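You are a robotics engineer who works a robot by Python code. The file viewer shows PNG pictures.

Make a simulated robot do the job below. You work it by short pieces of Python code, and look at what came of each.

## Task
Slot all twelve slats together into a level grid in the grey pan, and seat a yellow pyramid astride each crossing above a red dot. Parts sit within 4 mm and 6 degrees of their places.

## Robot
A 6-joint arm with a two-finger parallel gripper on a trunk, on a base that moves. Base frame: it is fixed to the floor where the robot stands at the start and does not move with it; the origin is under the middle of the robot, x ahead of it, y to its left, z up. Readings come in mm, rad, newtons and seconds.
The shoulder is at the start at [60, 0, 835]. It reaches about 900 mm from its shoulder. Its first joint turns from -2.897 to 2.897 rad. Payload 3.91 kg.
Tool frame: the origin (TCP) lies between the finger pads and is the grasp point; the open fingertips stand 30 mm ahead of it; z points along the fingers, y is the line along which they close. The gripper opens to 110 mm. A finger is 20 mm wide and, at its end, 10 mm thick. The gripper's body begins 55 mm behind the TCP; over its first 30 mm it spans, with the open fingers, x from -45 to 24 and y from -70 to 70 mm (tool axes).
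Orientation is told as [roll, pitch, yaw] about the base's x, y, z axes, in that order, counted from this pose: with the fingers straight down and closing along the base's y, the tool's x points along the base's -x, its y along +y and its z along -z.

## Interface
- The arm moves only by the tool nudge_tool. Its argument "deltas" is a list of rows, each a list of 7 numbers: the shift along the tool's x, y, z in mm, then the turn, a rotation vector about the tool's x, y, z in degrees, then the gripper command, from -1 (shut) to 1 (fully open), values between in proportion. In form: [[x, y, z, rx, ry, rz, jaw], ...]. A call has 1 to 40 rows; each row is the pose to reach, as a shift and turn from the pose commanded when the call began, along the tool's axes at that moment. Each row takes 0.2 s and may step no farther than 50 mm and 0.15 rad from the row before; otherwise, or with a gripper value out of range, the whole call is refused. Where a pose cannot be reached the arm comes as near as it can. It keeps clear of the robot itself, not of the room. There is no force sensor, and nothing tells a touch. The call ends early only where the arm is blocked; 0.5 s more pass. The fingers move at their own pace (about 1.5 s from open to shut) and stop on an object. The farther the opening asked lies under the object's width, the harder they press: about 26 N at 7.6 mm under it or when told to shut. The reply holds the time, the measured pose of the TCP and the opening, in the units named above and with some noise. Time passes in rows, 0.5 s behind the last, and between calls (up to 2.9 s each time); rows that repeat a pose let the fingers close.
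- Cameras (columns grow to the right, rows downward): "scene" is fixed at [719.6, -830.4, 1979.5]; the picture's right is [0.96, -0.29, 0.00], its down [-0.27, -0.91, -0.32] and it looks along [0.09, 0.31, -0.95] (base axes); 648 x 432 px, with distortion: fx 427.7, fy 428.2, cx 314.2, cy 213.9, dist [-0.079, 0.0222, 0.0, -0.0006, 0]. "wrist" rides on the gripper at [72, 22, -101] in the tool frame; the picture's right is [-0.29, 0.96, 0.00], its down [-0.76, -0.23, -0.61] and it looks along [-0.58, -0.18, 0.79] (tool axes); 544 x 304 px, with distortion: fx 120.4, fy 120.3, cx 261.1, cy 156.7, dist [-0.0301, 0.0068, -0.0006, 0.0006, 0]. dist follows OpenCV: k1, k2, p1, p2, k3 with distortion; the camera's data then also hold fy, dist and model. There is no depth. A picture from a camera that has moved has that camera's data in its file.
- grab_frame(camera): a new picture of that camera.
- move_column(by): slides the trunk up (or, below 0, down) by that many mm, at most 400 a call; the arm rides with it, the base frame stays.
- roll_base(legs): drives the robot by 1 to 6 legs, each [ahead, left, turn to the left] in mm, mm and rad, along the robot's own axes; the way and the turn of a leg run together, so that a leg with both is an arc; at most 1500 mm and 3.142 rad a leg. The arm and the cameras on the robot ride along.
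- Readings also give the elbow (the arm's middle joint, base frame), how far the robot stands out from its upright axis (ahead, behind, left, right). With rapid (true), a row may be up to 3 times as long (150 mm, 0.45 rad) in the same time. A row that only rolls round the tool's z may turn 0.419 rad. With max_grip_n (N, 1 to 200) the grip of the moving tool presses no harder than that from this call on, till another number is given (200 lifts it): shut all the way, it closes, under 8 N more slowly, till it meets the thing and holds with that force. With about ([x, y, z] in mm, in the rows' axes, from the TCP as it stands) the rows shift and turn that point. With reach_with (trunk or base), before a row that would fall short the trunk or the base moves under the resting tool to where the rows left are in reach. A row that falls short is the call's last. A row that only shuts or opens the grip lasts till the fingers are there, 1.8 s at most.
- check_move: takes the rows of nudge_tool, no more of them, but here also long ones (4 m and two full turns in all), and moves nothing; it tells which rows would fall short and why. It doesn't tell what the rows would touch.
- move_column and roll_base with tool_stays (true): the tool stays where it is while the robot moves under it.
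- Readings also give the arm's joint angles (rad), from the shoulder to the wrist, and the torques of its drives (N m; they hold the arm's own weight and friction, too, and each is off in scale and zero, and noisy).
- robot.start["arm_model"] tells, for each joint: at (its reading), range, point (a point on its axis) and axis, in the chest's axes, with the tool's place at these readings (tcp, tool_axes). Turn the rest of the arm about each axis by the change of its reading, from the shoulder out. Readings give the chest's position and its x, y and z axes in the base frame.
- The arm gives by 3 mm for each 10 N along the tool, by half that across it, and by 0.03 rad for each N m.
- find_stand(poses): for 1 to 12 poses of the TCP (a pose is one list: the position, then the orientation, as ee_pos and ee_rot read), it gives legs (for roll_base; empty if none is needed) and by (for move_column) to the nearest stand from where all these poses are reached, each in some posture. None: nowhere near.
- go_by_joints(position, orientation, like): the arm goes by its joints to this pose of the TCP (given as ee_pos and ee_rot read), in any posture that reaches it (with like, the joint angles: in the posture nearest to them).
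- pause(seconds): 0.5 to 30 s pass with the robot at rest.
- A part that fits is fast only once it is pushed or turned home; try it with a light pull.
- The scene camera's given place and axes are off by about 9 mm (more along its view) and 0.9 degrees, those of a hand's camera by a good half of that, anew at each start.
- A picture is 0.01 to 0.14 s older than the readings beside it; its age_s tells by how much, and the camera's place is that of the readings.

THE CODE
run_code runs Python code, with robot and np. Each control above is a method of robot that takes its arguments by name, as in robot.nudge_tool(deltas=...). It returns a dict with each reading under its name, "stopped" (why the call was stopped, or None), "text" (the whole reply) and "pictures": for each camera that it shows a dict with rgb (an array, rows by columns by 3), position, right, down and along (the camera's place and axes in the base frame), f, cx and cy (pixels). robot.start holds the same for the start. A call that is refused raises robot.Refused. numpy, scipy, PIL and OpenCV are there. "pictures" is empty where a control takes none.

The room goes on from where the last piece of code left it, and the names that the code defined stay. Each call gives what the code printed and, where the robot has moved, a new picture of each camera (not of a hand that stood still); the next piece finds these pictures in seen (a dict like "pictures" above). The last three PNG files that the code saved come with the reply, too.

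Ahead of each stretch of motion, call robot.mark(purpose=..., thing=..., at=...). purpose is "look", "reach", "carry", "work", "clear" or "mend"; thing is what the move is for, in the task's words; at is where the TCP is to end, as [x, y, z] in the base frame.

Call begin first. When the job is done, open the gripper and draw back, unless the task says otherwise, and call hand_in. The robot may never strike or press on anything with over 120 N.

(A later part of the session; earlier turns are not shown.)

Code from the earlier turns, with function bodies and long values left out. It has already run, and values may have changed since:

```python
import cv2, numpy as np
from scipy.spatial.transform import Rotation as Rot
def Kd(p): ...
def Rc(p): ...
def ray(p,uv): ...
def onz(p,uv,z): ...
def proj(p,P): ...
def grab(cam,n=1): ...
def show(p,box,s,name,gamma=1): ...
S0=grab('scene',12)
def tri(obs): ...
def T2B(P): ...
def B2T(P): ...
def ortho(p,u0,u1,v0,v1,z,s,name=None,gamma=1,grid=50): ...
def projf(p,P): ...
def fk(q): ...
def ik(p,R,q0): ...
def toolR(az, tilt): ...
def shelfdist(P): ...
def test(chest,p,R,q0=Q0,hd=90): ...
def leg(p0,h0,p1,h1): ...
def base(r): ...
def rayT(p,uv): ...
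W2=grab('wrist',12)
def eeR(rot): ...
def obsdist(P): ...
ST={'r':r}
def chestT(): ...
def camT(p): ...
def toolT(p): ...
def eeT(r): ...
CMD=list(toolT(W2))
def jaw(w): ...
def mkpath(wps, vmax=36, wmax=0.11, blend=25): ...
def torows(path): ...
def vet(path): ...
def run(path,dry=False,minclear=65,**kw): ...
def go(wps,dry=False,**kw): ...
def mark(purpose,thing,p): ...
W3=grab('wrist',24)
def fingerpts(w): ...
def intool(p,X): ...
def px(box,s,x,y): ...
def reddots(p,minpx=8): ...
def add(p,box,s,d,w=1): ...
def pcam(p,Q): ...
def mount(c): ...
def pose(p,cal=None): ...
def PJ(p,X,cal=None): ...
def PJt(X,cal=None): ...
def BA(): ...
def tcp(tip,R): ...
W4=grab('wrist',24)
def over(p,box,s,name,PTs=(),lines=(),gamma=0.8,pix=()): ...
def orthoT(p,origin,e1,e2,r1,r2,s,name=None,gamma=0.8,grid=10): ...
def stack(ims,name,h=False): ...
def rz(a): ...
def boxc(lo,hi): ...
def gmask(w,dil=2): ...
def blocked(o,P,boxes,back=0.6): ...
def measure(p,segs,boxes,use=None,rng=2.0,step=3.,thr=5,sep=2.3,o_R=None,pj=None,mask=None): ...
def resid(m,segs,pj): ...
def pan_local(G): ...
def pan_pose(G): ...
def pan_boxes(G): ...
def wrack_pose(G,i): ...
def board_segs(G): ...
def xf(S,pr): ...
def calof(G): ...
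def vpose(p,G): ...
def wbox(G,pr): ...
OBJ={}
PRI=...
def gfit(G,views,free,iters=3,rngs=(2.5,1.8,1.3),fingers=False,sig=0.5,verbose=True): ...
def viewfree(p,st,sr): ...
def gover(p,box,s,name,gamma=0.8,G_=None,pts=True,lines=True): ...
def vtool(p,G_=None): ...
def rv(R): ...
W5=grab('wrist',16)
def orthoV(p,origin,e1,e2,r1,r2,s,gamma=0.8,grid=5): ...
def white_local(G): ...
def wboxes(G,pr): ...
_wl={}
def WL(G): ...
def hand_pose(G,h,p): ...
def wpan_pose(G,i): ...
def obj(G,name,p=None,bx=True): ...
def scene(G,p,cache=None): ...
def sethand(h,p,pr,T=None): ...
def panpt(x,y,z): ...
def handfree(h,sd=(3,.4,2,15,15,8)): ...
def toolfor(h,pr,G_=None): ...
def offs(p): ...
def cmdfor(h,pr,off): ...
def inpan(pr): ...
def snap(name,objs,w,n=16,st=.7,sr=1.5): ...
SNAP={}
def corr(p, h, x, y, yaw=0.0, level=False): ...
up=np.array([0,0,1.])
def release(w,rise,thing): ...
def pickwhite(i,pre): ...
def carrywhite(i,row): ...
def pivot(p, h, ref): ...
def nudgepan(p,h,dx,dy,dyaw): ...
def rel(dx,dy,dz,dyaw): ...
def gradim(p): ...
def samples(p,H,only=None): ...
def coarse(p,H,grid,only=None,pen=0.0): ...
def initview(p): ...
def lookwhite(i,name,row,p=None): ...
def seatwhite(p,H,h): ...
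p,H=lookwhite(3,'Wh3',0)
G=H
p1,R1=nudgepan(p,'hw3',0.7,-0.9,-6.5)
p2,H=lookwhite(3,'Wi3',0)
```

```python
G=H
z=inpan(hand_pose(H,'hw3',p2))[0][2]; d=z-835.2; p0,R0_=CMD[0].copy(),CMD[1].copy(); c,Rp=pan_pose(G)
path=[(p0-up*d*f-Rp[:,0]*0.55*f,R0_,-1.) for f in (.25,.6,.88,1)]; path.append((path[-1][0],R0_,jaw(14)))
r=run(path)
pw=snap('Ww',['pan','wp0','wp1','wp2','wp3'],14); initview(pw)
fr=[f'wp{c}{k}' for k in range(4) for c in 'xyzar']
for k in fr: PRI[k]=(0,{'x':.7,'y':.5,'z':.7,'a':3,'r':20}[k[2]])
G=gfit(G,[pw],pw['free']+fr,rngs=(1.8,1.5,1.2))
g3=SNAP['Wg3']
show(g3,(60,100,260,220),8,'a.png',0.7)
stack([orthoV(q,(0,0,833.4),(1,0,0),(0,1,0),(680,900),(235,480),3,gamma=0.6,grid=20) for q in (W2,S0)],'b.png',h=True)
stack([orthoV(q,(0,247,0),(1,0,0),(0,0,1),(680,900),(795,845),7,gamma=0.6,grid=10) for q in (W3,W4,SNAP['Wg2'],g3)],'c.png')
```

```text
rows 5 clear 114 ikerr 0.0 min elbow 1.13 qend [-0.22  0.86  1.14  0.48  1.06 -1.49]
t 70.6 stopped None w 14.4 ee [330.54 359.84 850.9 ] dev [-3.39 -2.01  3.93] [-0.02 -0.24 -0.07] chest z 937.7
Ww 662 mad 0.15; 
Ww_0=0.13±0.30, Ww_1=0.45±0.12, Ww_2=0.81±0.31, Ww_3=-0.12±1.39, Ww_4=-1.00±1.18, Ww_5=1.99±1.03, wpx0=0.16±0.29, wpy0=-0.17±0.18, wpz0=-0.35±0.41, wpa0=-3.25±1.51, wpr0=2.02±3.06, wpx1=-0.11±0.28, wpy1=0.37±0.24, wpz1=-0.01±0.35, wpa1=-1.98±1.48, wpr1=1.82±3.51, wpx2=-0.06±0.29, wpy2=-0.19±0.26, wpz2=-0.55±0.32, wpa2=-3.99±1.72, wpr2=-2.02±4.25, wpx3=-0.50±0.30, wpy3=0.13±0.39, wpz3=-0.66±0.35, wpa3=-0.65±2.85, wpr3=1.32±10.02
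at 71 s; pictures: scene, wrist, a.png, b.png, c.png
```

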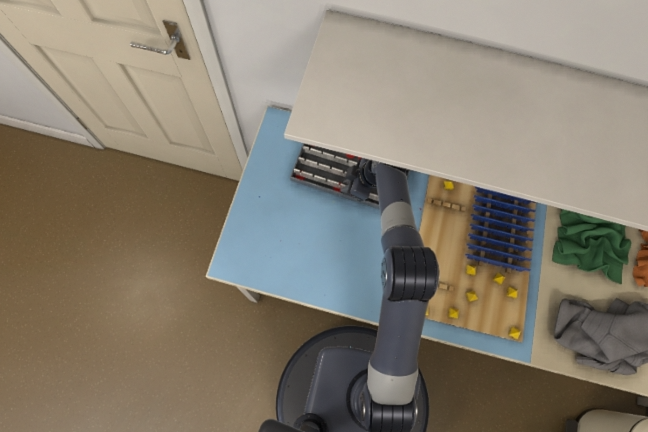

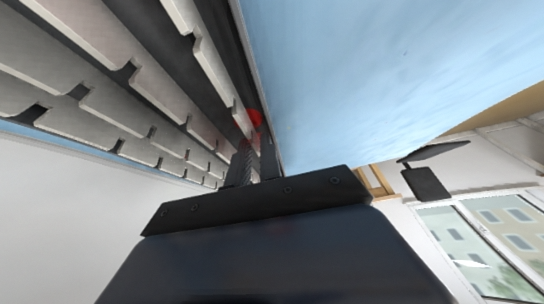

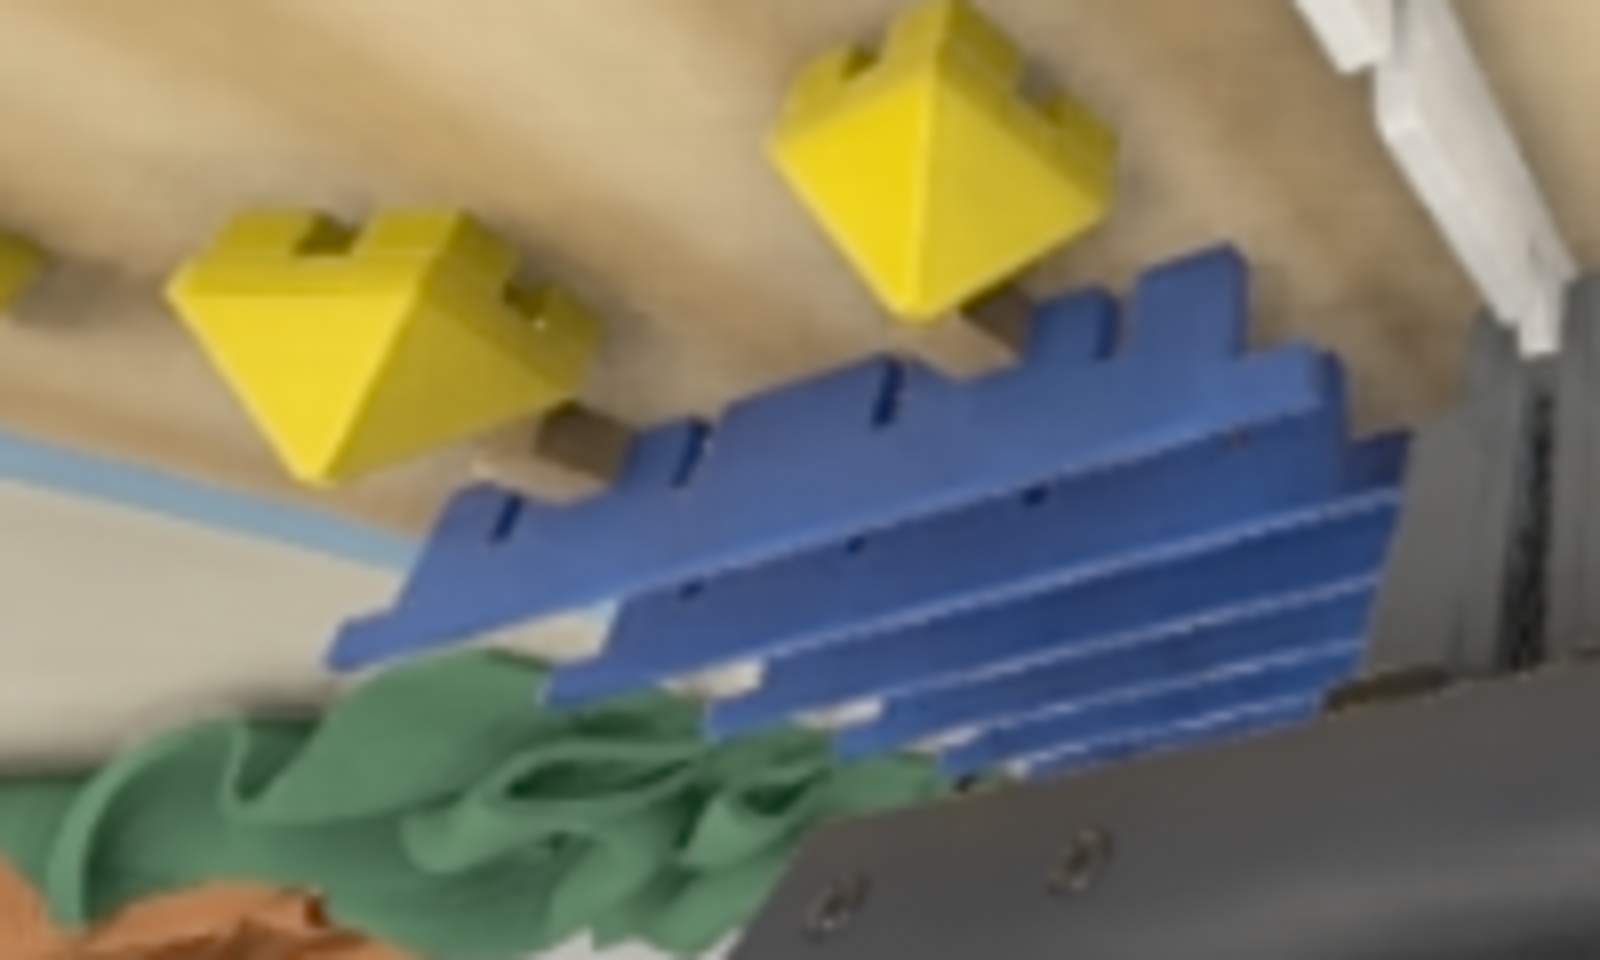

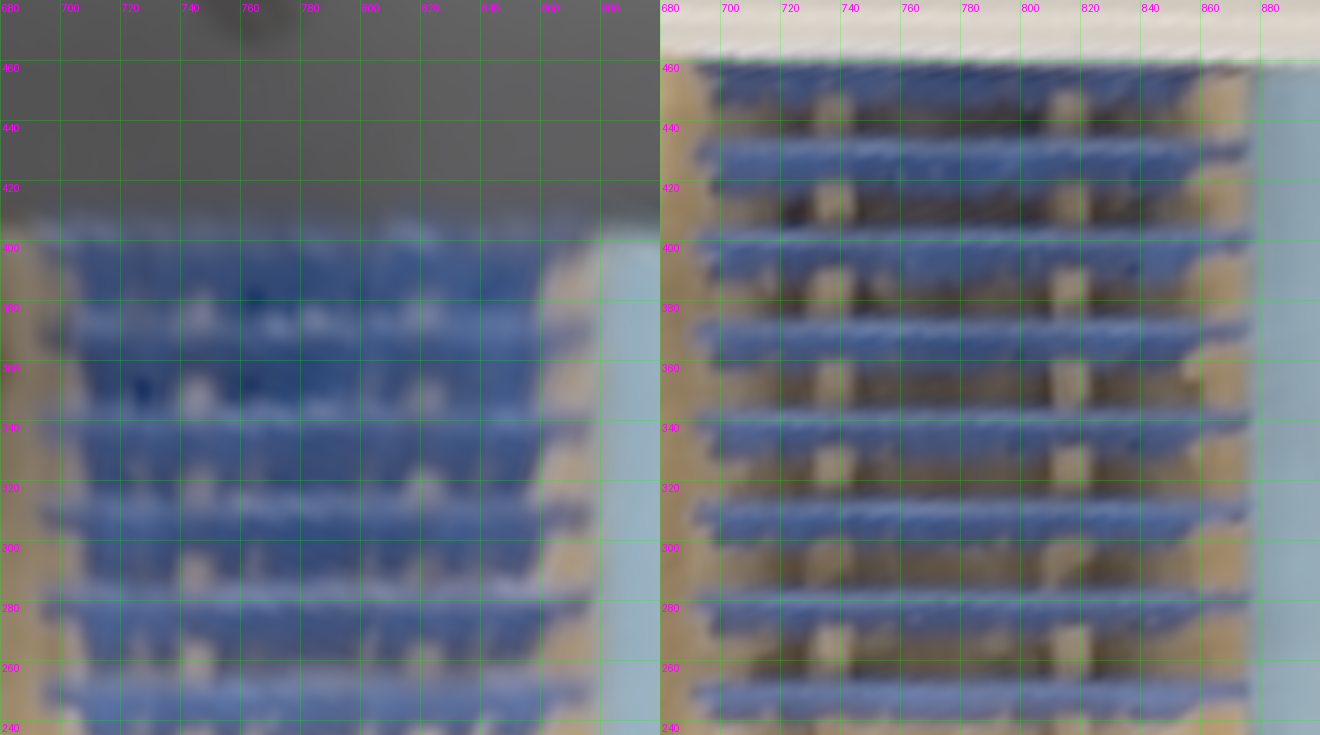

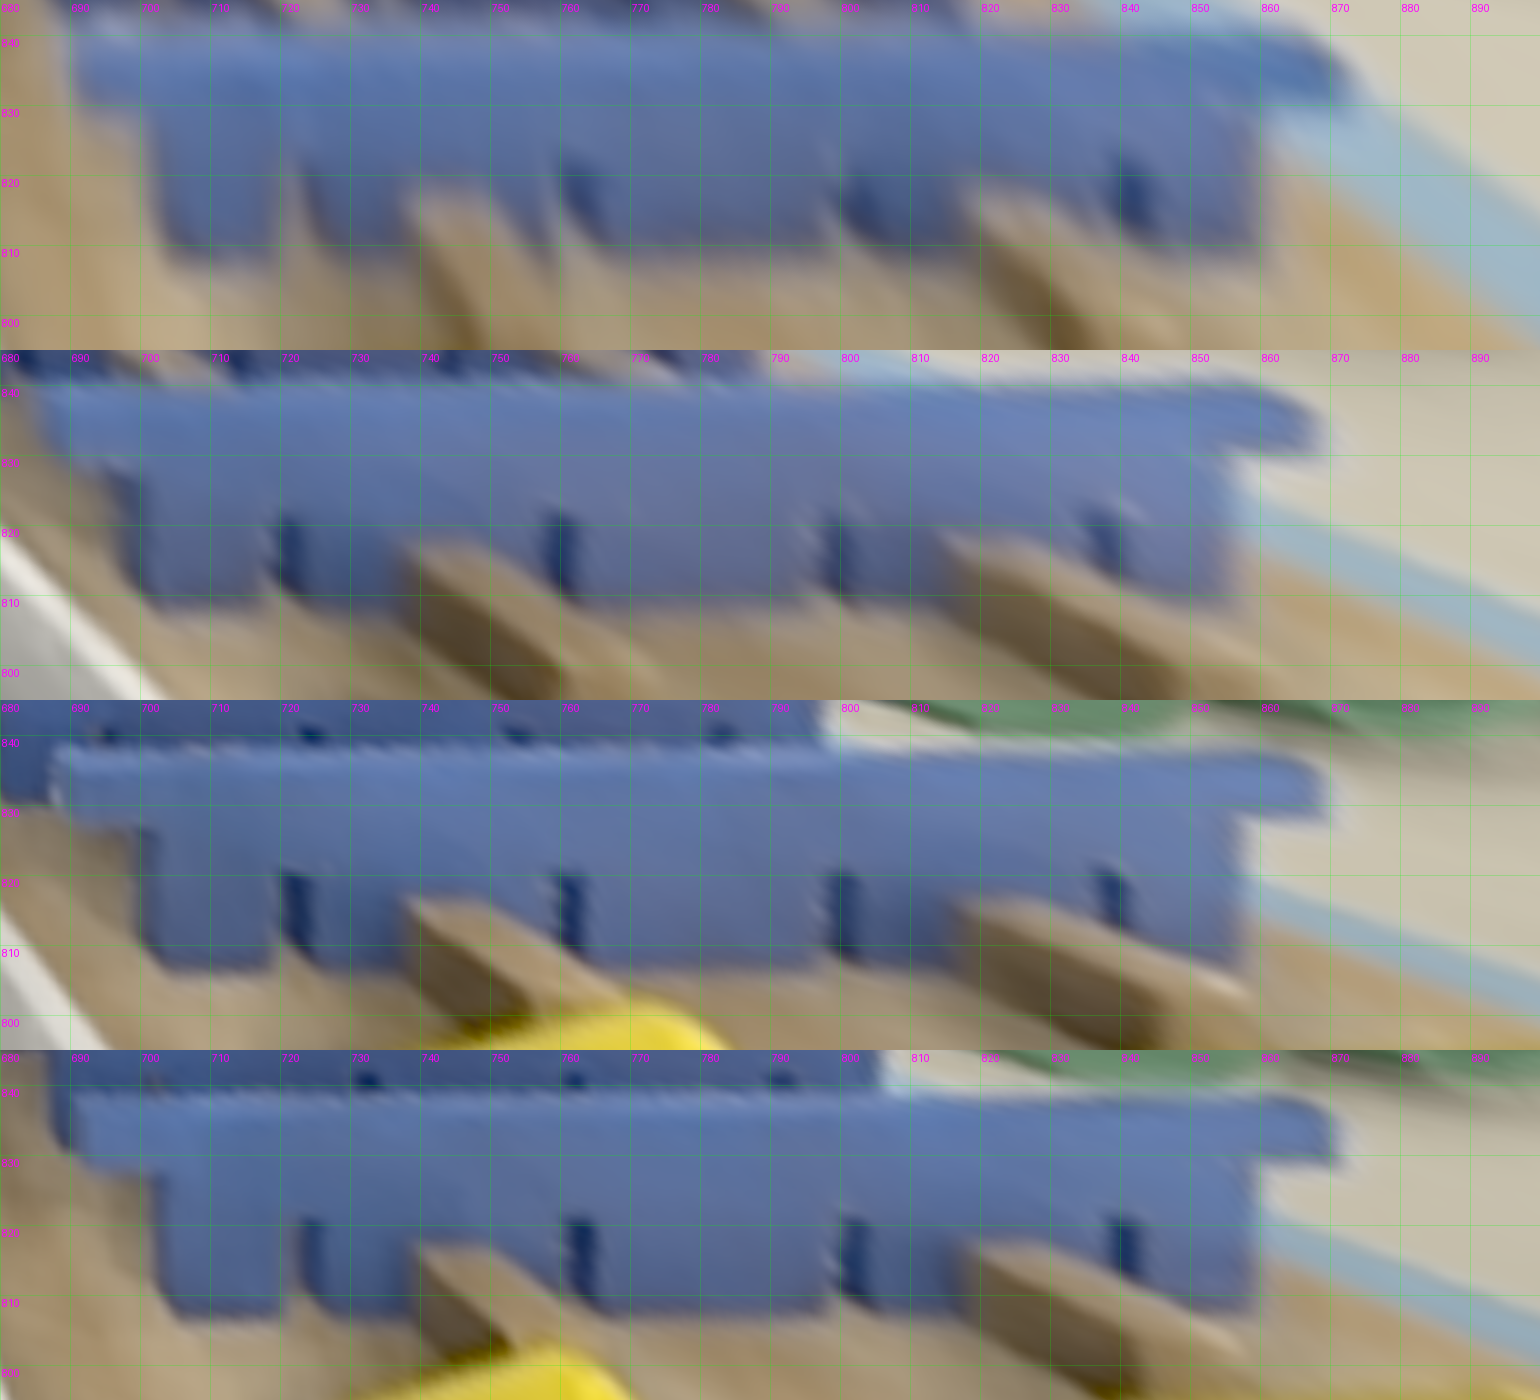

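```python
G.update(bt=4.1,bh=29.8,bL=160.,bE=184.,be=8.5,bn=5.,bm=7.3,bc=3.,bd=15.,bz=833.4)
def blue_local(G):
    t=G['bt']/2;h=G['bh'];L_=G['bL']/2;E=G['bE']/2;e=G['be'];n=G['bn']/2;m=G['bm']/2;c=G['bc'];d=G['bd'];pp=G['pitch'];S=[]
    xs=[-L_]+[x for k in range(4) for x in ((k-1.5)*pp-m,(k-1.5)*pp+m)]+[L_]
    for y in (-t,t):
        S.append([(-E+1,y,0),(E-1,y,0)])
        for s in (-1,1): S+=[[(s*E,y,-1),(s*E,y,-e+1)],[(s*(E-1),y,-e),(s*(L_+1),y,-e)],[(s*L_,y,-e-1),(s*L_,y,-h+2)]]
        for k in range(5): S.append([(xs[2*k]+1.5,y,-h),(xs[2*k+1]-1.5,y,-h)])
        for k in range(4):
            x=(k-1.5)*pp
            for s in (-1,1): S.append([(x+s*n,y,-h+c),(x+s*n,y,-h+d-1)])
            S.append([(x-n*.6,y,-h+d),(x+n*.6,y,-h+d)])
    for s in (-1,1): S+=[[(s*E,-t*.6,0),(s*E,t*.6,0)],[(s*E,-t*.6,-e),(s*E,t*.6,-e)],[(s*L_,-t*.6,-h),(s*L_,t*.6,-h)]]
    return np.array(S,float)
def BL(G):
    k=('b',)+tuple(G[x] for x in 'bt bh bL bE be bn bm bc bd pitch'.split())
    if k not in _wl: _wl[k]=blue_local(G)
    return _wl[k]
def bboxes(G,pr):
    c,Rw=pr;t=G['bt']/2;pp=G['pitch'];n=G['bn']/2;L_=G['bL']/2;h=G['bh'];d=G['bd']
    o=[(c+Rw@[0,0,-G['be']/2],Rw,(G['bE']/2,t,G['be']/2)),(c+Rw@[0,0,-(h-d)/2],Rw,(L_,t,(h-d)/2))]
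    xs=[-L_]+[x for k in range(4) for x in ((k-1.5)*pp-n,(k-1.5)*pp+n)]+[L_]
    for k in range(5):
        a,b=xs[2*k],xs[2*k+1]; o.append((c+Rw@[(a+b)/2,0,-h+d/2+.5],Rw,((b-a)/2,t,d/2+.5)))
    return o
def brack_pose(G,i): return np.array([G[f'ku{i}'],G[f'kv{i}'],G['bz']]),rz(np.pi+G[f'ka{i}']/1000)
def bpan_pose(G,i):
    c,Rp=pan_pose(G); return c+Rp@[(i-3.5)*G['pitch']+G[f'bpx{i}'],G[f'bpy{i}'],G['zf']+G['wh']+G[f'bpz{i}']],Rp@rz(-np.pi/2+G[f'bpa{i}']/1000)@Rot.from_rotvec([G[f'bpr{i}']/1000,G[f'bpp{i}']/1000,0]).as_matrix()
def bobj(G,name,p,bx):
    pr=brack_pose(G,int(name[2])) if name[:2]=='br' else bpan_pose(G,int(name[2])) if name[:2]=='bp' else hand_pose(G,name,p)
    return xf(BL(G),pr),(bboxes(G,pr) if bx else [])
OBJ.update(br=bobj,bp=bobj,hb=bobj)
def combs(G,name,p,bx):
    return np.zeros((0,2,3)),([(np.array([u,357,807.]),np.eye(3),(6.5,122,6.5)) for u in (744,824)] if bx else [])
OBJ['cb']=combs
for i in range(8):
    G.update({f'ku{i}':784.,f'kv{i}':252.+30.05*i,f'ka{i}':1.})
    for c_ in 'xyzarp': G[f'bp{c_}{i}']=0.
BV=[]
for q in (W3,W4,W5,SNAP['Wg1'],SNAP['Wg2'],g3):
    q2=dict(q); q2['objs']=['cb']+[f'br{i}' for i in range(8)]; BV.append(q2)
for i in range(8): PRI[f'ku{i}']=(784,1.5);PRI[f'kv{i}']=(252+30.05*i,1.5);PRI[f'ka{i}']=(1,3)
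H=gfit(G,BV[:5],'bL bE be bz bh'.split()+[f'k{c}{i}' for c in 'uva' for i in range(8)],rngs=(2.5,2,1.5))
stack([gover(BV[1],(80,120,240,200),8,'a.png',G_=H,gamma=.6),gover(BV[4],(80,120,240,200),8,'a.png',G_=H,gamma=.6)],'a.png')
```

```text
W3 21 mad 0.16; W4 41 mad 0.39; W5 51 mad 0.34; Wg1 48 mad 0.22; Wg2 49 mad 0.23; 
bL=160.07±0.62, bE=185.52±0.84, be=9.11±0.83, bz=834.49±0.76, bh=31.12±0.83, ku0=785.36±0.51, ku1=785.11±0.77, ku2=784.67±1.06, ku3=784.64±1.15, ku4=784.17±1.25, ku5=785.03±1.08, ku6=784.66±1.31, ku7=784.44±1.22, kv0=251.61±0.27, kv1=281.31±0.43, kv2=311.72±0.55, kv3=342.01±0.71, kv4=372.47±0.97, kv5=402.40±1.44, kv6=432.13±1.49, kv7=462.00±1.47, ka0=4.00±1.46, ka1=1.69±2.11, ka2=0.43±2.69, ka3=0.22±2.84, ka4=0.89±2.95, ka5=0.97±3.00, ka6=1.06±3.00, ka7=0.98±3.00
at 71 s; pictures: a.png
```

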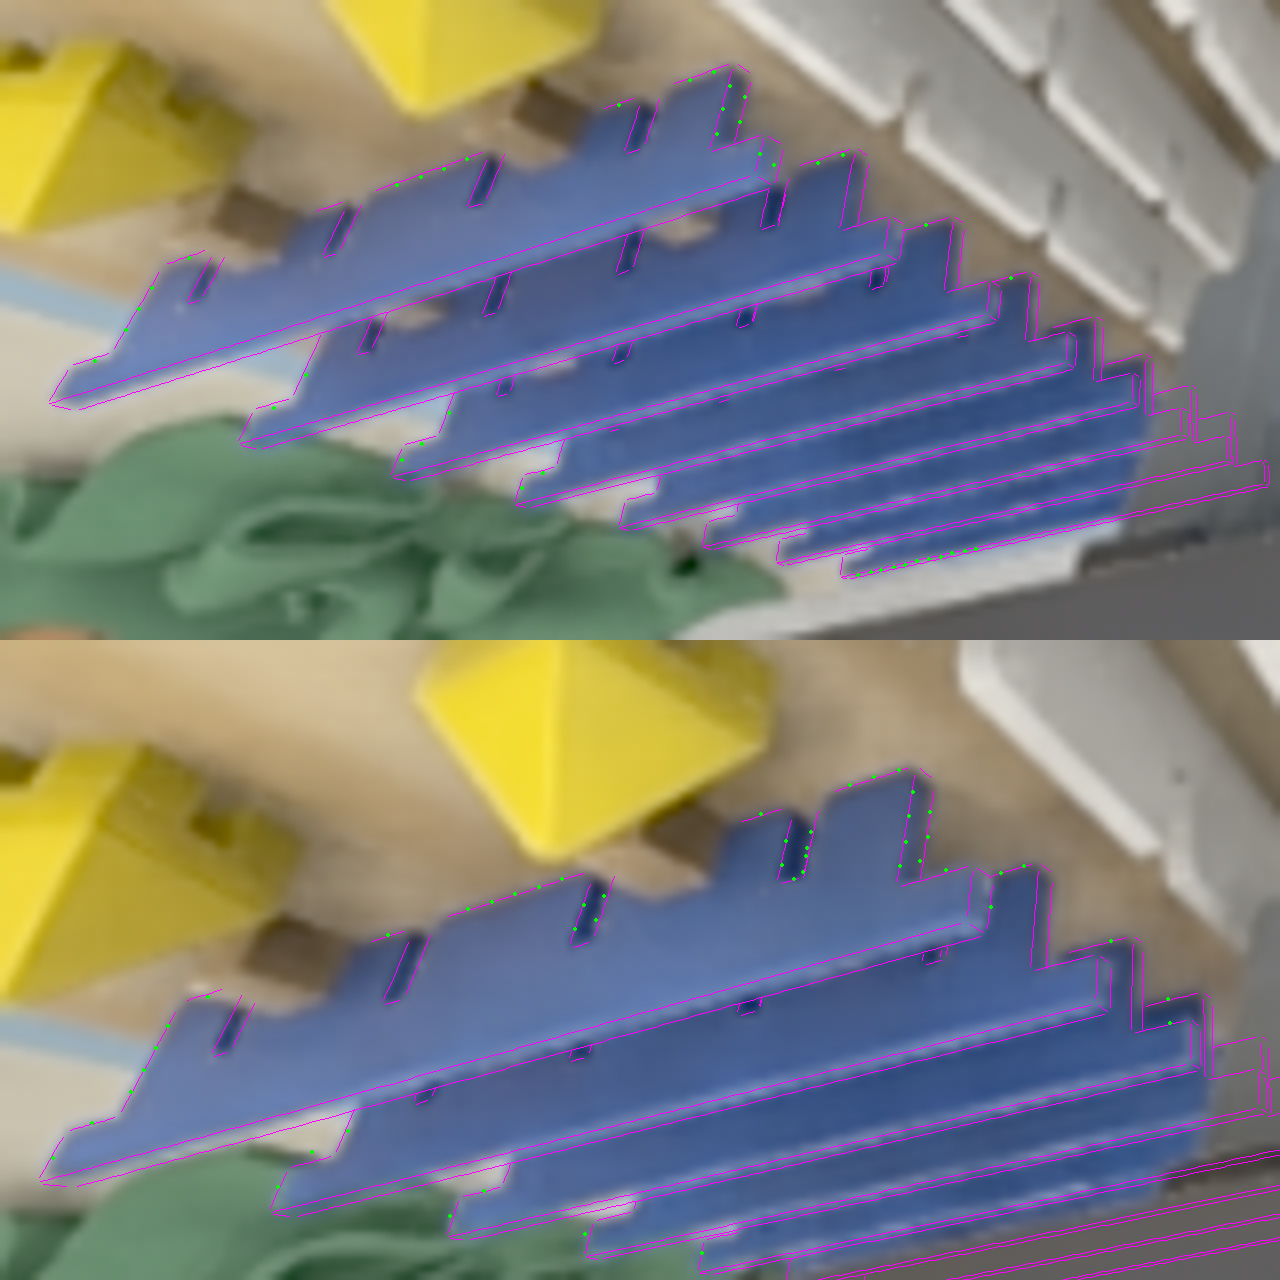

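```python
G=H; G.update(bz=833.4,bh=29.8,be=8.7,bE=185.)
R=toolR(-180+0.12,25); Rm=toolR(-92,25)
def bluetgt(i,R,dz=0): return tcp((G[f'ku{i}']+4,G[f'kv{i}'],G['bz']-13+dz),R)
offB=np.array([-1.0,-0.8,1.5])
t0=bluetgt(0,R)-offB
mark('reach','blue slat',t0)
path=mkpath([(CMD[0]+up*42,CMD[1],14,18,16),((CMD[0]+t0)/2+up*52,Rm,16,None,60),(t0+up*48,R,16,None,14),(t0+up*28,R,16,12)],wmax=0.135)
r=run(path)
pb=snap('B0',['board','cb']+[f'br{i}' for i in range(8)],16); initview(pb)
gover(pb,(0,0,544,220),3,'a.png',gamma=.7)
```

```text
rows 28 clear 95 ikerr 0.0 min elbow 1.11 qend [ 0.33  0.61  1.49 -0.51  0.96  1.51]
t 77.2 stopped None w 16.3 ee [775.94 250.91 875.2 ] dev [-1.74 -1.47  1.11] [-0.05  0.25 -0.17] chest z 937.3
at 77 s; pictures: scene, wrist, a.png
```

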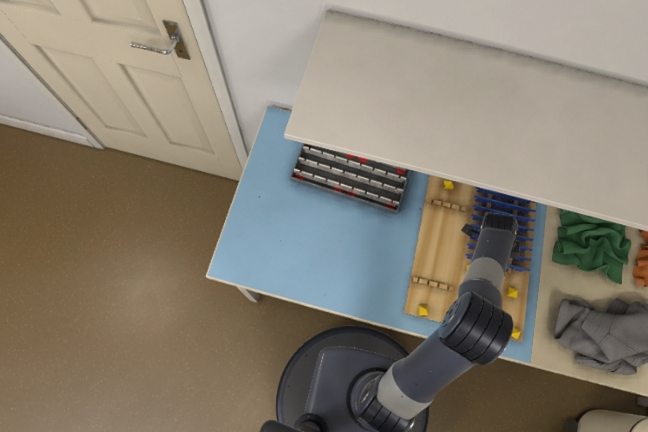

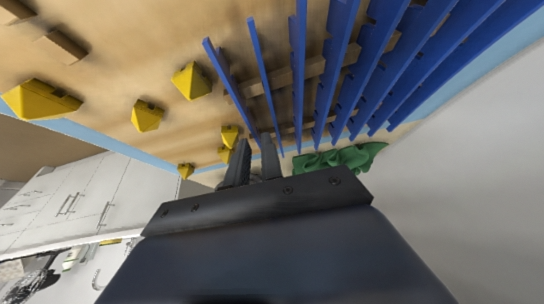

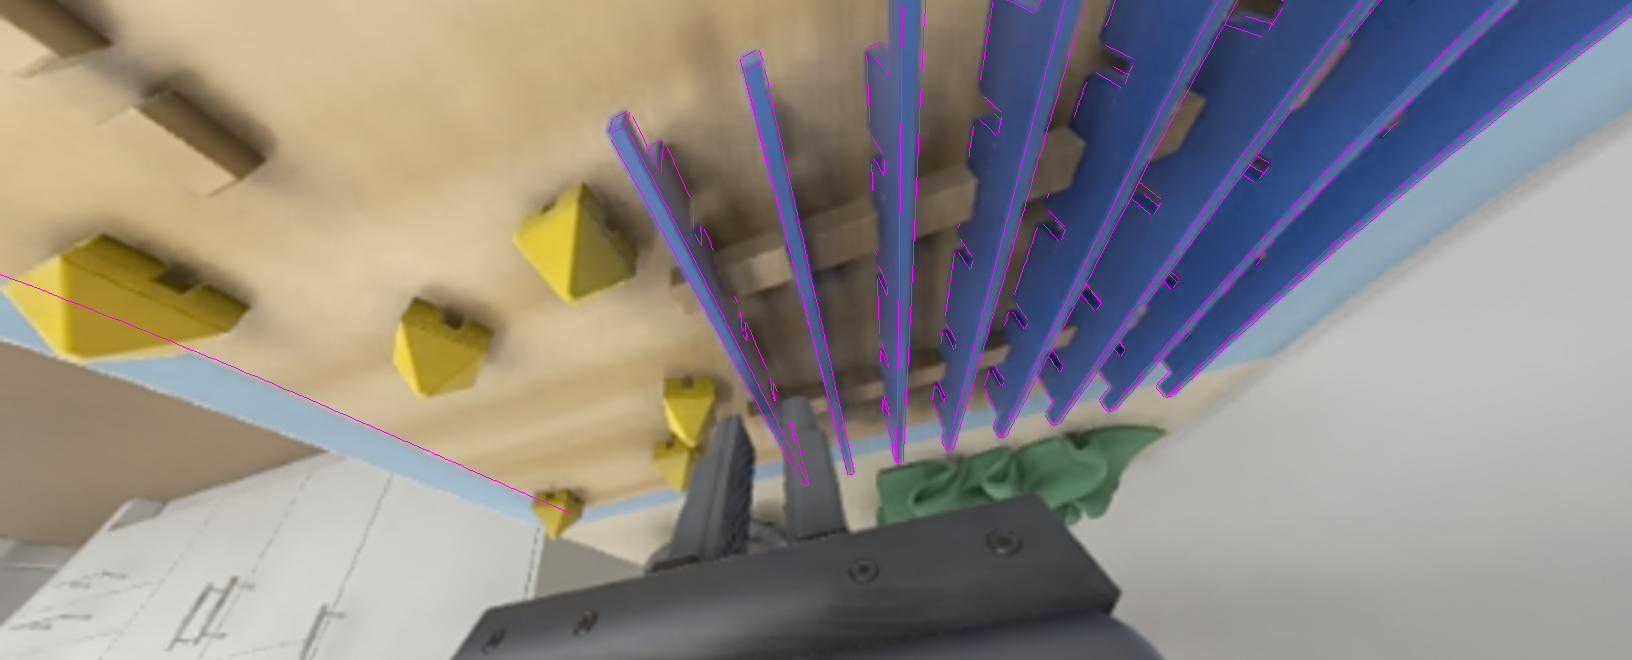

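```python
pb['objs']=['cb']+[f'br{i}' for i in range(8)]
pb['free']=viewfree(pb,.7,1.3)
for i in range(8): PRI[f'ku{i}']=(785,1.0);PRI[f'kv{i}']=(251.5+30.08*i,1.0);PRI[f'ka{i}']=(2,3)
PRI['bz']=(833.4,.4)
G=gfit(G,BV[:5]+[pb],pb['free']+'bL bE be bz bh bt bn bd'.split()+[f'k{c}{i}' for c in 'uva' for i in range(8)],rngs=(2,1.5,1.2))
off=offs(pb); print(off[0],rv(off[1]))
gover(pb,(190,0,440,160),6.4,'a.png',gamma=.6)
```

```text
W3 15 mad 0.14; W4 33 mad 0.47; W5 39 mad 0.32; Wg1 44 mad 0.24; Wg2 55 mad 0.27; B0 822 mad 0.21; 
B0_0=-0.43±0.31, B0_1=2.42±0.25, B0_2=-0.37±0.33, B0_3=-0.08±1.11, B0_4=0.73±1.03, B0_5=0.49±0.83, bL=159.32±0.45, bE=183.55±0.62, be=7.63±0.24, bz=833.27±0.20, bh=29.64±0.19, bt=4.17±0.05, bn=4.71±0.21, bd=14.62±0.47, ku0=784.87±0.31, ku1=784.70±0.34, ku2=785.24±0.40, ku3=784.68±0.43, ku4=784.92±0.31, ku5=784.90±0.33, ku6=784.78±0.36, ku7=784.44±0.68, kv0=251.36±0.16, kv1=281.32±0.20, kv2=311.39±0.22, kv3=341.60±0.25, kv4=371.74±0.27, kv5=401.96±0.31, kv6=432.16±0.37, kv7=461.76±0.45, ka0=3.65±1.13, ka1=0.78±1.26, ka2=1.57±1.39, ka3=2.25±1.56, ka4=1.24±1.77, ka5=3.09±2.05, ka6=2.04±2.23, ka7=2.85±2.70
[-1.84  1.14  0.53] [-0.05  0.27 -0.17]
at 77 s; pictures: a.png
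```

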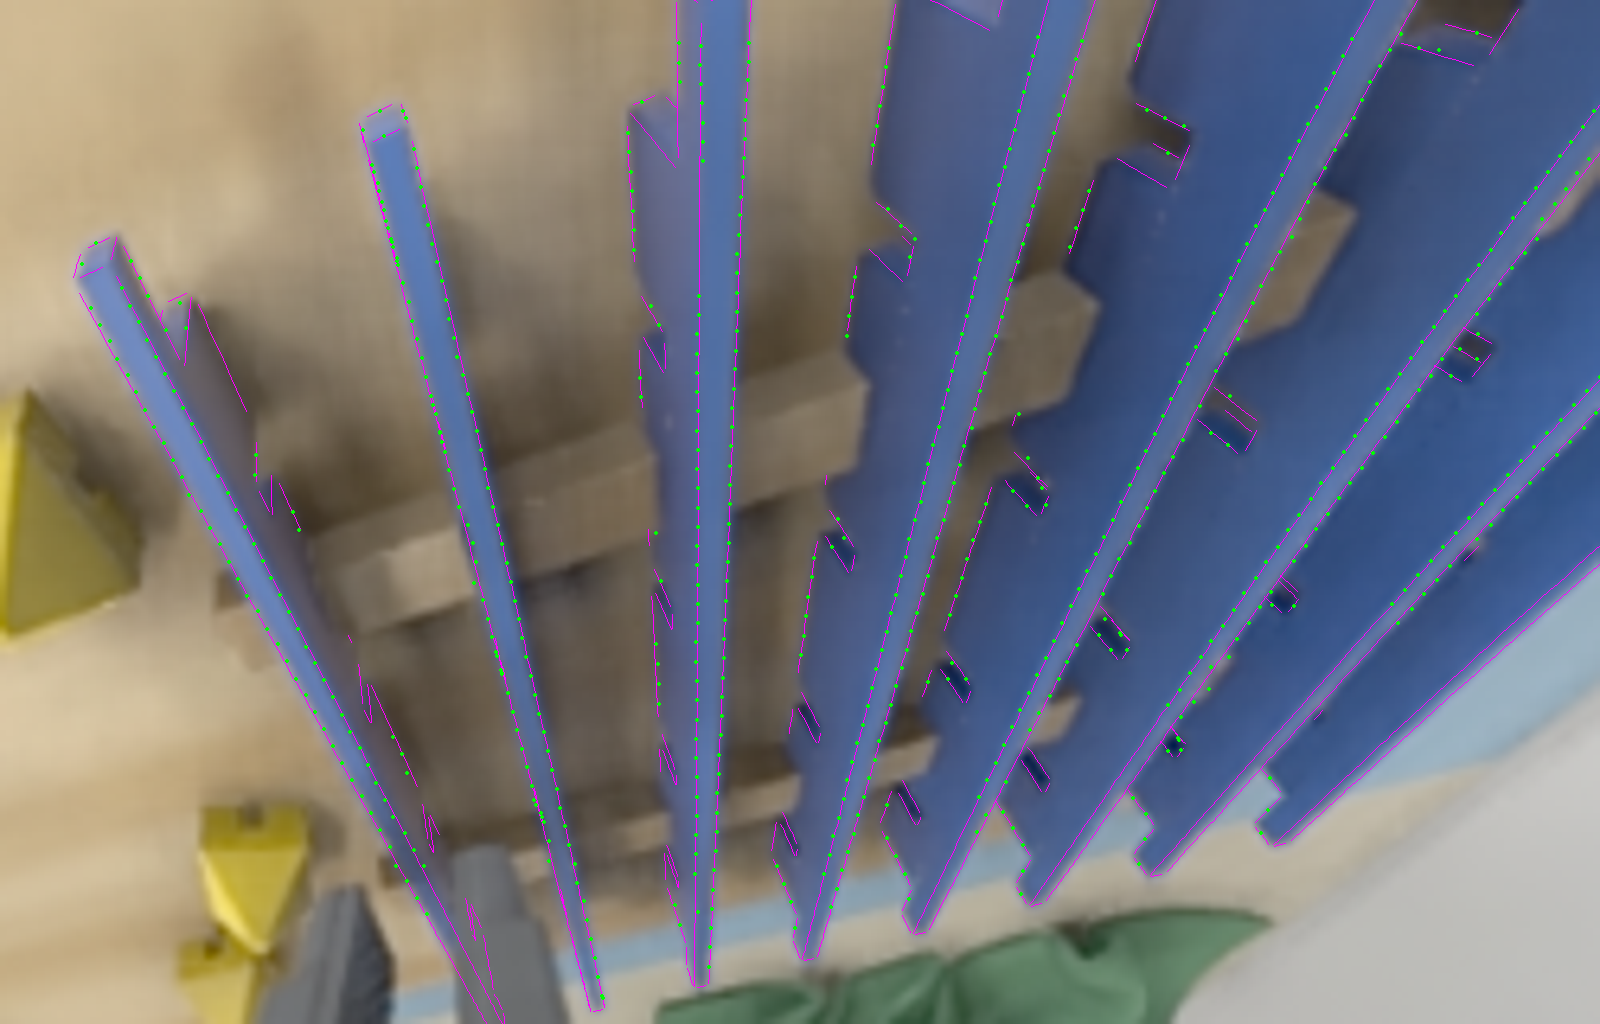

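```python
offB=np.array([-1.8,1.1,1.0])
def gripblue(i,pre):
    R=toolR(-180+0.12+0.12,25); tgt=bluetgt(i,R)-offB
    mark('reach','blue slat',tgt)
    path=mkpath(pre(tgt,R)+[(tgt,R,16,14)],wmax=0.125); path.append((tgt,R,-1.0)); r=run(path)
    h=f'hb{i}'; p=snap(f'Bg{i}',['cb']+[f'br{k}' for k in range(i,8)],4,st=1.2); initview(p)
    for k,s_ in ((f'ku{i}',.7),(f'kv{i}',.7),(f'ka{i}',5)): PRI[k]=(G[k],s_)
    G.update(gfit(G,[p],p['free']+[f'ku{i}',f'kv{i}',f'ka{i}'],rngs=(2,1.5,1.2)))
    print('hand',sethand(h,p,brack_pose(G,i)),'off',offs(p)[0],rv(offs(p)[1]))
    return p
p=gripblue(0,lambda t,R:[])
gover(p,(130,0,400,170),6,'a.png',gamma=.6)
```

```text
rows 4 clear 135 ikerr 0.0 min elbow 1.50 qend [ 0.33  0.65  1.52 -0.54  0.9   1.56]
t 78.7 stopped None w 3.4 ee [775.31 249.1  846.9 ] dev [-2.69 -1.11  0.44] [-0.16  0.3   0.18] chest z 937.2
Bg0 805 mad 0.27; 
Bg0_0=0.21±0.11, Bg0_1=2.38±0.05, Bg0_2=-0.87±0.10, Bg0_3=1.54±0.62, Bg0_4=2.32±0.85, Bg0_5=0.54±0.58, ku0=785.04±0.19, kv0=252.09±0.23, ka0=1.94±2.88
hand [ 2.97  0.27 14.58 -1.96  4.   -5.65] off [-2.61  2.09 -0.54] [-0.11  0.23  0.19]
at 79 s; pictures: scene, wrist, a.png
```

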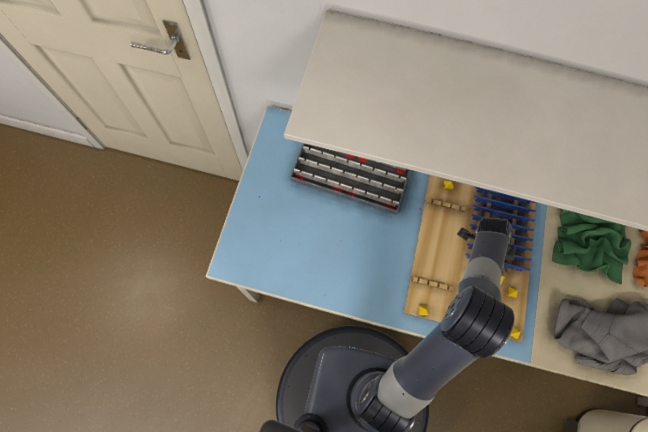

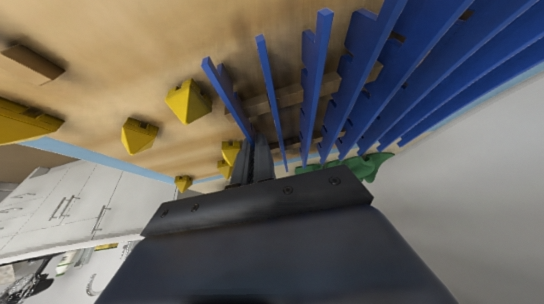

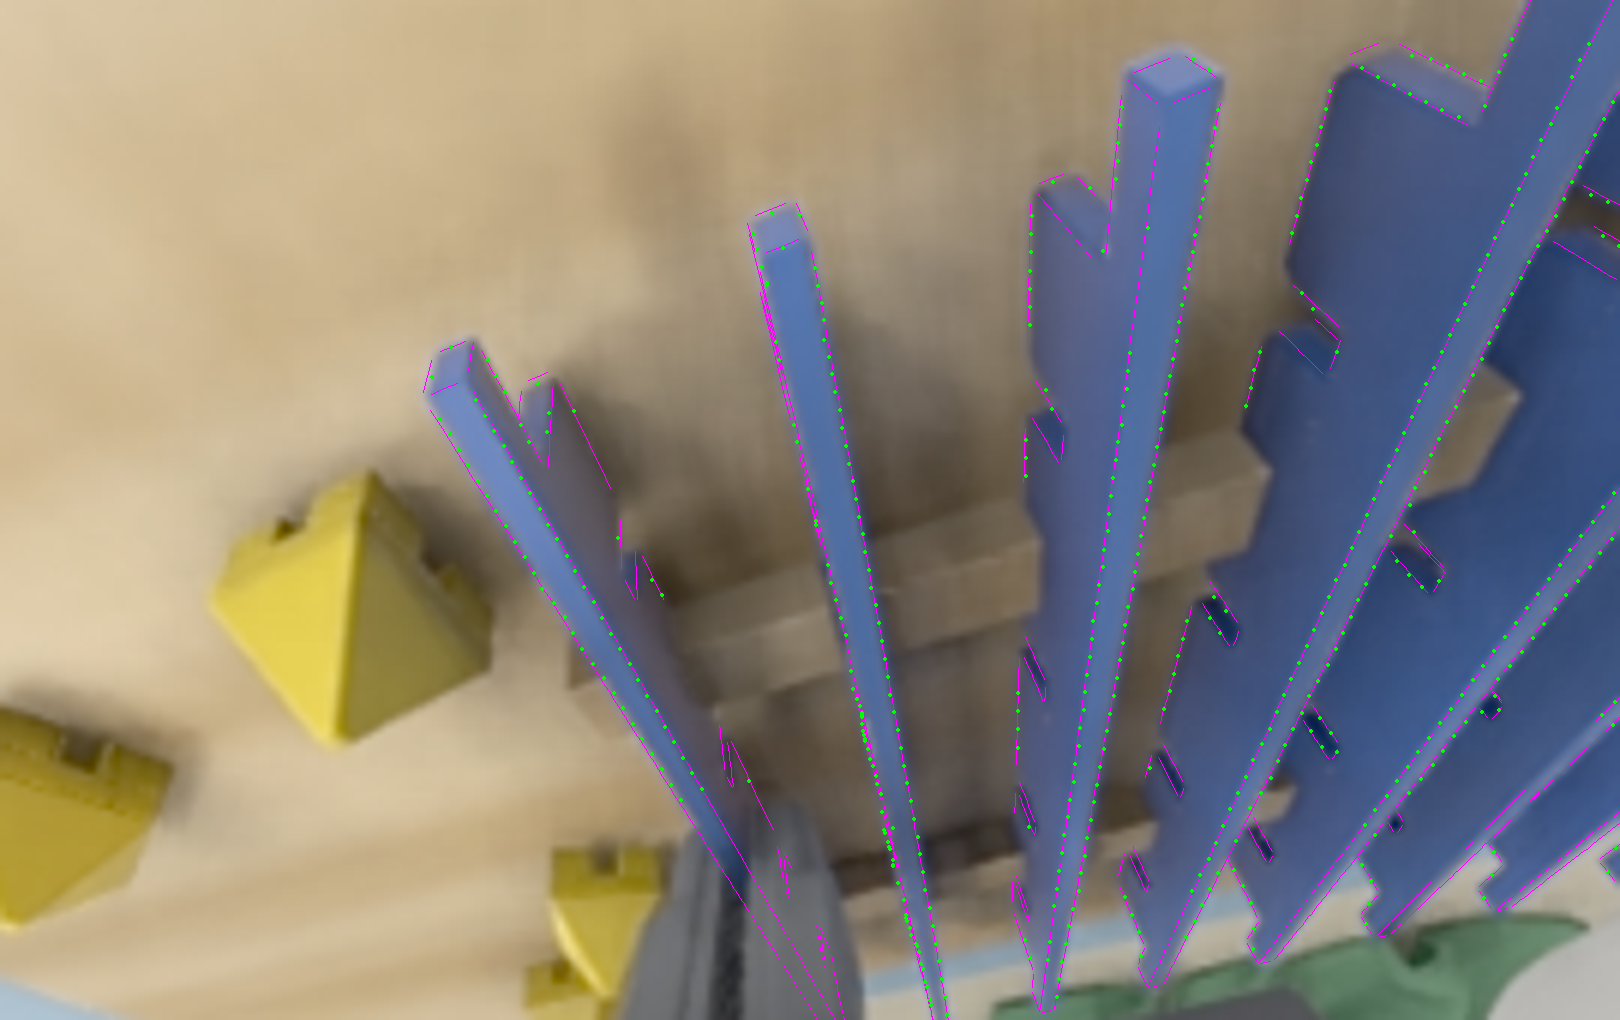

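```python
offQ=(np.array([-1.8,-0.3,1.2]),np.eye(3))
ZTOP=835.3
placed=[]
def carryblue(i,col):
    c,Rp=pan_pose(G); h=f'hb{i}'
    p1,R1=cmdfor(h,(panpt((col-3.5)*G['pitch'],0,ZTOP+3+G['bh']),Rp@rz(-np.pi/2-0.002)),offQ)
    mark('carry','blue slat',p1-up*33)
    return go([(CMD[0]+up*46,CMD[1],None,16,12),(p1+up*15,R1,None,None,13),(p1,R1,None,12)])
def blue_inpan(pr):
    c,Rp=pan_pose(G); return Rp.T@(pr[0]-c),1000*Rot.from_matrix(Rp.T@pr[1]@rz(np.pi/2)).as_rotvec()
def lookblue(i,name,col,p=None,held=True,verbose=True):
    h=f'hb{i}'; p=p or snap(name,['pan','wp0','wp1','wp2','wp3']+[f'bp{k}' for k in placed]+([h] if held else []),4 if held else 14); initview(p)
    fr=[f'wp{c}{k}' for k in range(4) for c in 'xy']
    for k in fr: PRI[k]=(G[k],.25)
    fb=[f'bp{c}{k}' for k in placed[-2:] for c in 'xyz']
    for k in fb: PRI[k]=(0,.6 if k[2]!='z' else 1.5)
    H=gfit(G,[p],p['free']+(handfree(h,(.5,.25,.3,5,2,3)) if held else [])+fr+fb,rngs=(1.8,1.5,1.2),verbose=verbose)
    if held:
        q,a=blue_inpan(hand_pose(H,h,p)); bot=q+np.cross(a/1000,[0,0,-30])
        print('held',q,a,'bottom err x',round(bot[0]-(col-3.5)*G['pitch'],2),'y',round(bot[1],2),'| white x',np.array([H[f'wpx{k}'] for k in range(4)]),'y',np.array([H[f'wpy{k}'] for k in range(4)]))
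    print('off',vtool(p,H)[0]-CMD[0],rv(vtool(p,H)[1]@CMD[1].T),ST['r']['joint torques'])
    return p,H
r=carryblue(0,7)
p,H=lookblue(0,'Bh0',7)
gover(p,(100,0,544,220),3.6,'a.png',G_=H,gamma=.7)
```

```text
rows 20 clear 96 ikerr 0.0 min elbow 1.29 qend [-0.16  0.71  1.3  -0.15  0.72  0.32]
t 83.6 stopped None w 3.3 ee [465.82 402.63 881.5 ] dev [-1.08 -0.73  2.11] [-0.18  0.18 -0.11] chest z 937.3
Bh0 924 mad 0.17; 
Bh0_0=-1.61±0.16, Bh0_1=-1.54±0.11, Bh0_2=0.22±0.14, Bh0_3=-0.73±0.91, Bh0_4=1.73±0.68, Bh0_5=0.40±0.46, hb0_0=2.93±0.22, hb0_1=0.25±0.15, hb0_2=14.54±0.27, hb0_3=-1.50±3.97, hb0_4=4.16±1.94, hb0_5=-5.49±2.00, wpx0=0.37±0.14, wpy0=-0.05±0.05, wpx1=0.17±0.14, wpy1=0.31±0.08, wpx2=-0.04±0.16, wpy2=-0.27±0.12, wpx3=-0.23±0.20, wpy3=0.40±0.18
held [139.04  -0.43 868.2 ] [-4.94  5.22 -0.87] bottom err x -1.49 y -0.58 | white x [ 0.37  0.17 -0.04 -0.23] y [-0.05  0.31 -0.27  0.4 ]
off [-3.07 -0.62  1.54] [-0.27  0.35  0.06] [0.65, -18.69, 0.0, -6.92, 0.06, -0.39, -0.09]
at 84 s; pictures: scene, wrist, a.png
```

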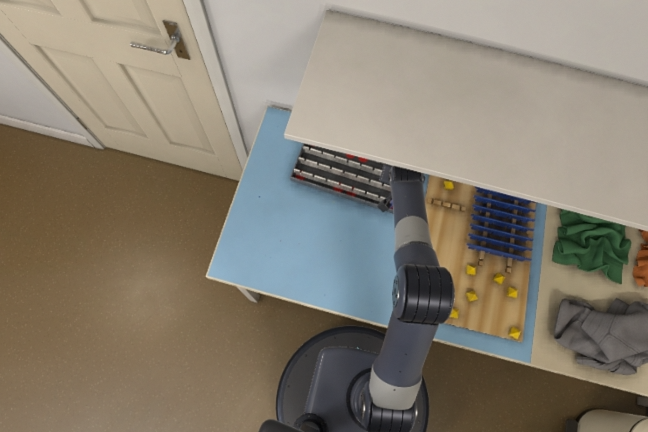

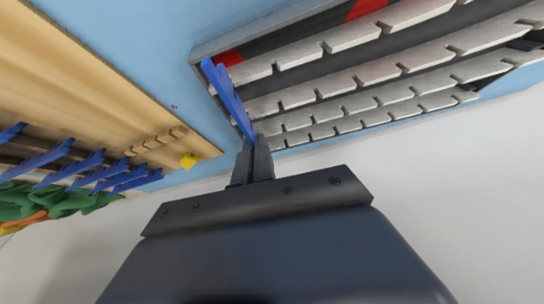

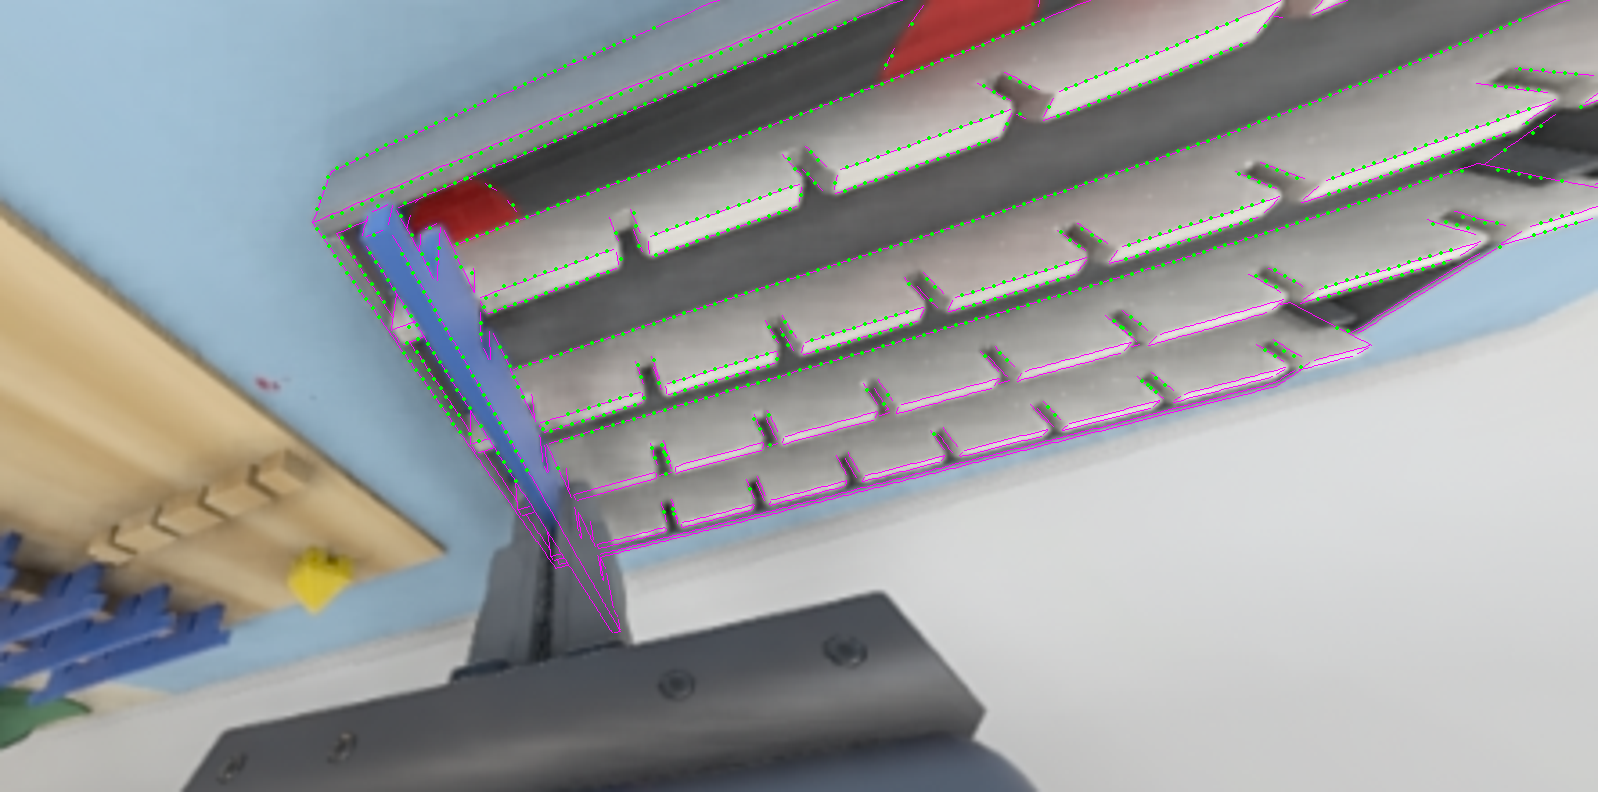

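```python
G=H
def bluecorr(p,i,col):
    h=f'hb{i}'; q,a=blue_inpan(hand_pose(G,h,p)); bot=q+np.cross(a/1000,[0,0,-22])
    wx=np.array([G[f'wpx{k}'] for k in range(4)]); wy=np.mean([G[f'wpy{k}'] for k in range(4)])
    yaw=-np.polyfit([-60,-20,20,60],wx,1)[0]*1000*0.5
    d=((col-3.5)*G['pitch']+wx.mean()-bot[0],wy-bot[1],yaw-a[2]); print('corr',np.array(d))
    return nudgepan(p,h,*d),q[2]
(p1,R1),z=bluecorr(p,0,7)
r=run([(p1-up*d,R1,-1.) for d in (0.5,2.5,6,11,15,18.5,22)])
p2,H=lookblue(0,'Bi0',7)
gover(p2,(130,0,400,170),6,'a.png',G_=H,gamma=.7,pts=False)
```

```text
corr [1.52 0.64 3.34]
rows 7 clear 104 ikerr 0.0 min elbow 1.30 qend [-0.16  0.74  1.32 -0.15  0.67  0.32]
t 85.3 stopped None w 3.3 ee [467.26 402.59 858.  ] dev [-1.23 -1.31  0.61] [-0.18  0.18 -0.3 ] chest z 937.2
Bi0 948 mad 0.18; 
Bi0_0=-1.13±0.15, Bi0_1=-1.02±0.09, Bi0_2=1.72±0.11, Bi0_3=-0.48±0.84, Bi0_4=2.60±0.67, Bi0_5=1.45±0.49, hb0_0=2.92±0.18, hb0_1=0.21±0.16, hb0_2=14.53±0.27, hb0_3=-2.56±3.92, hb0_4=3.99±1.95, hb0_5=-4.90±2.07, wpx0=0.54±0.12, wpy0=0.14±0.05, wpx1=0.40±0.13, wpy1=0.37±0.08, wpx2=0.20±0.17, wpy2=-0.28±0.12, wpx3=-0.01±0.18, wpy3=0.51±0.18
held [141.13  -0.14 846.7 ] [-3.69  4.22 -1.63] bottom err x 0.63 y -0.25 | white x [ 0.54  0.4   0.2  -0.01] y [ 0.14  0.37 -0.28  0.51]
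off [-2.55 -1.05  2.04] [-0.19  0.22 -0.21] [0.31, -18.75, -0.02, -6.4, -0.01, -0.43, -0.01]
at 85 s; pictures: scene, wrist, a.png
```

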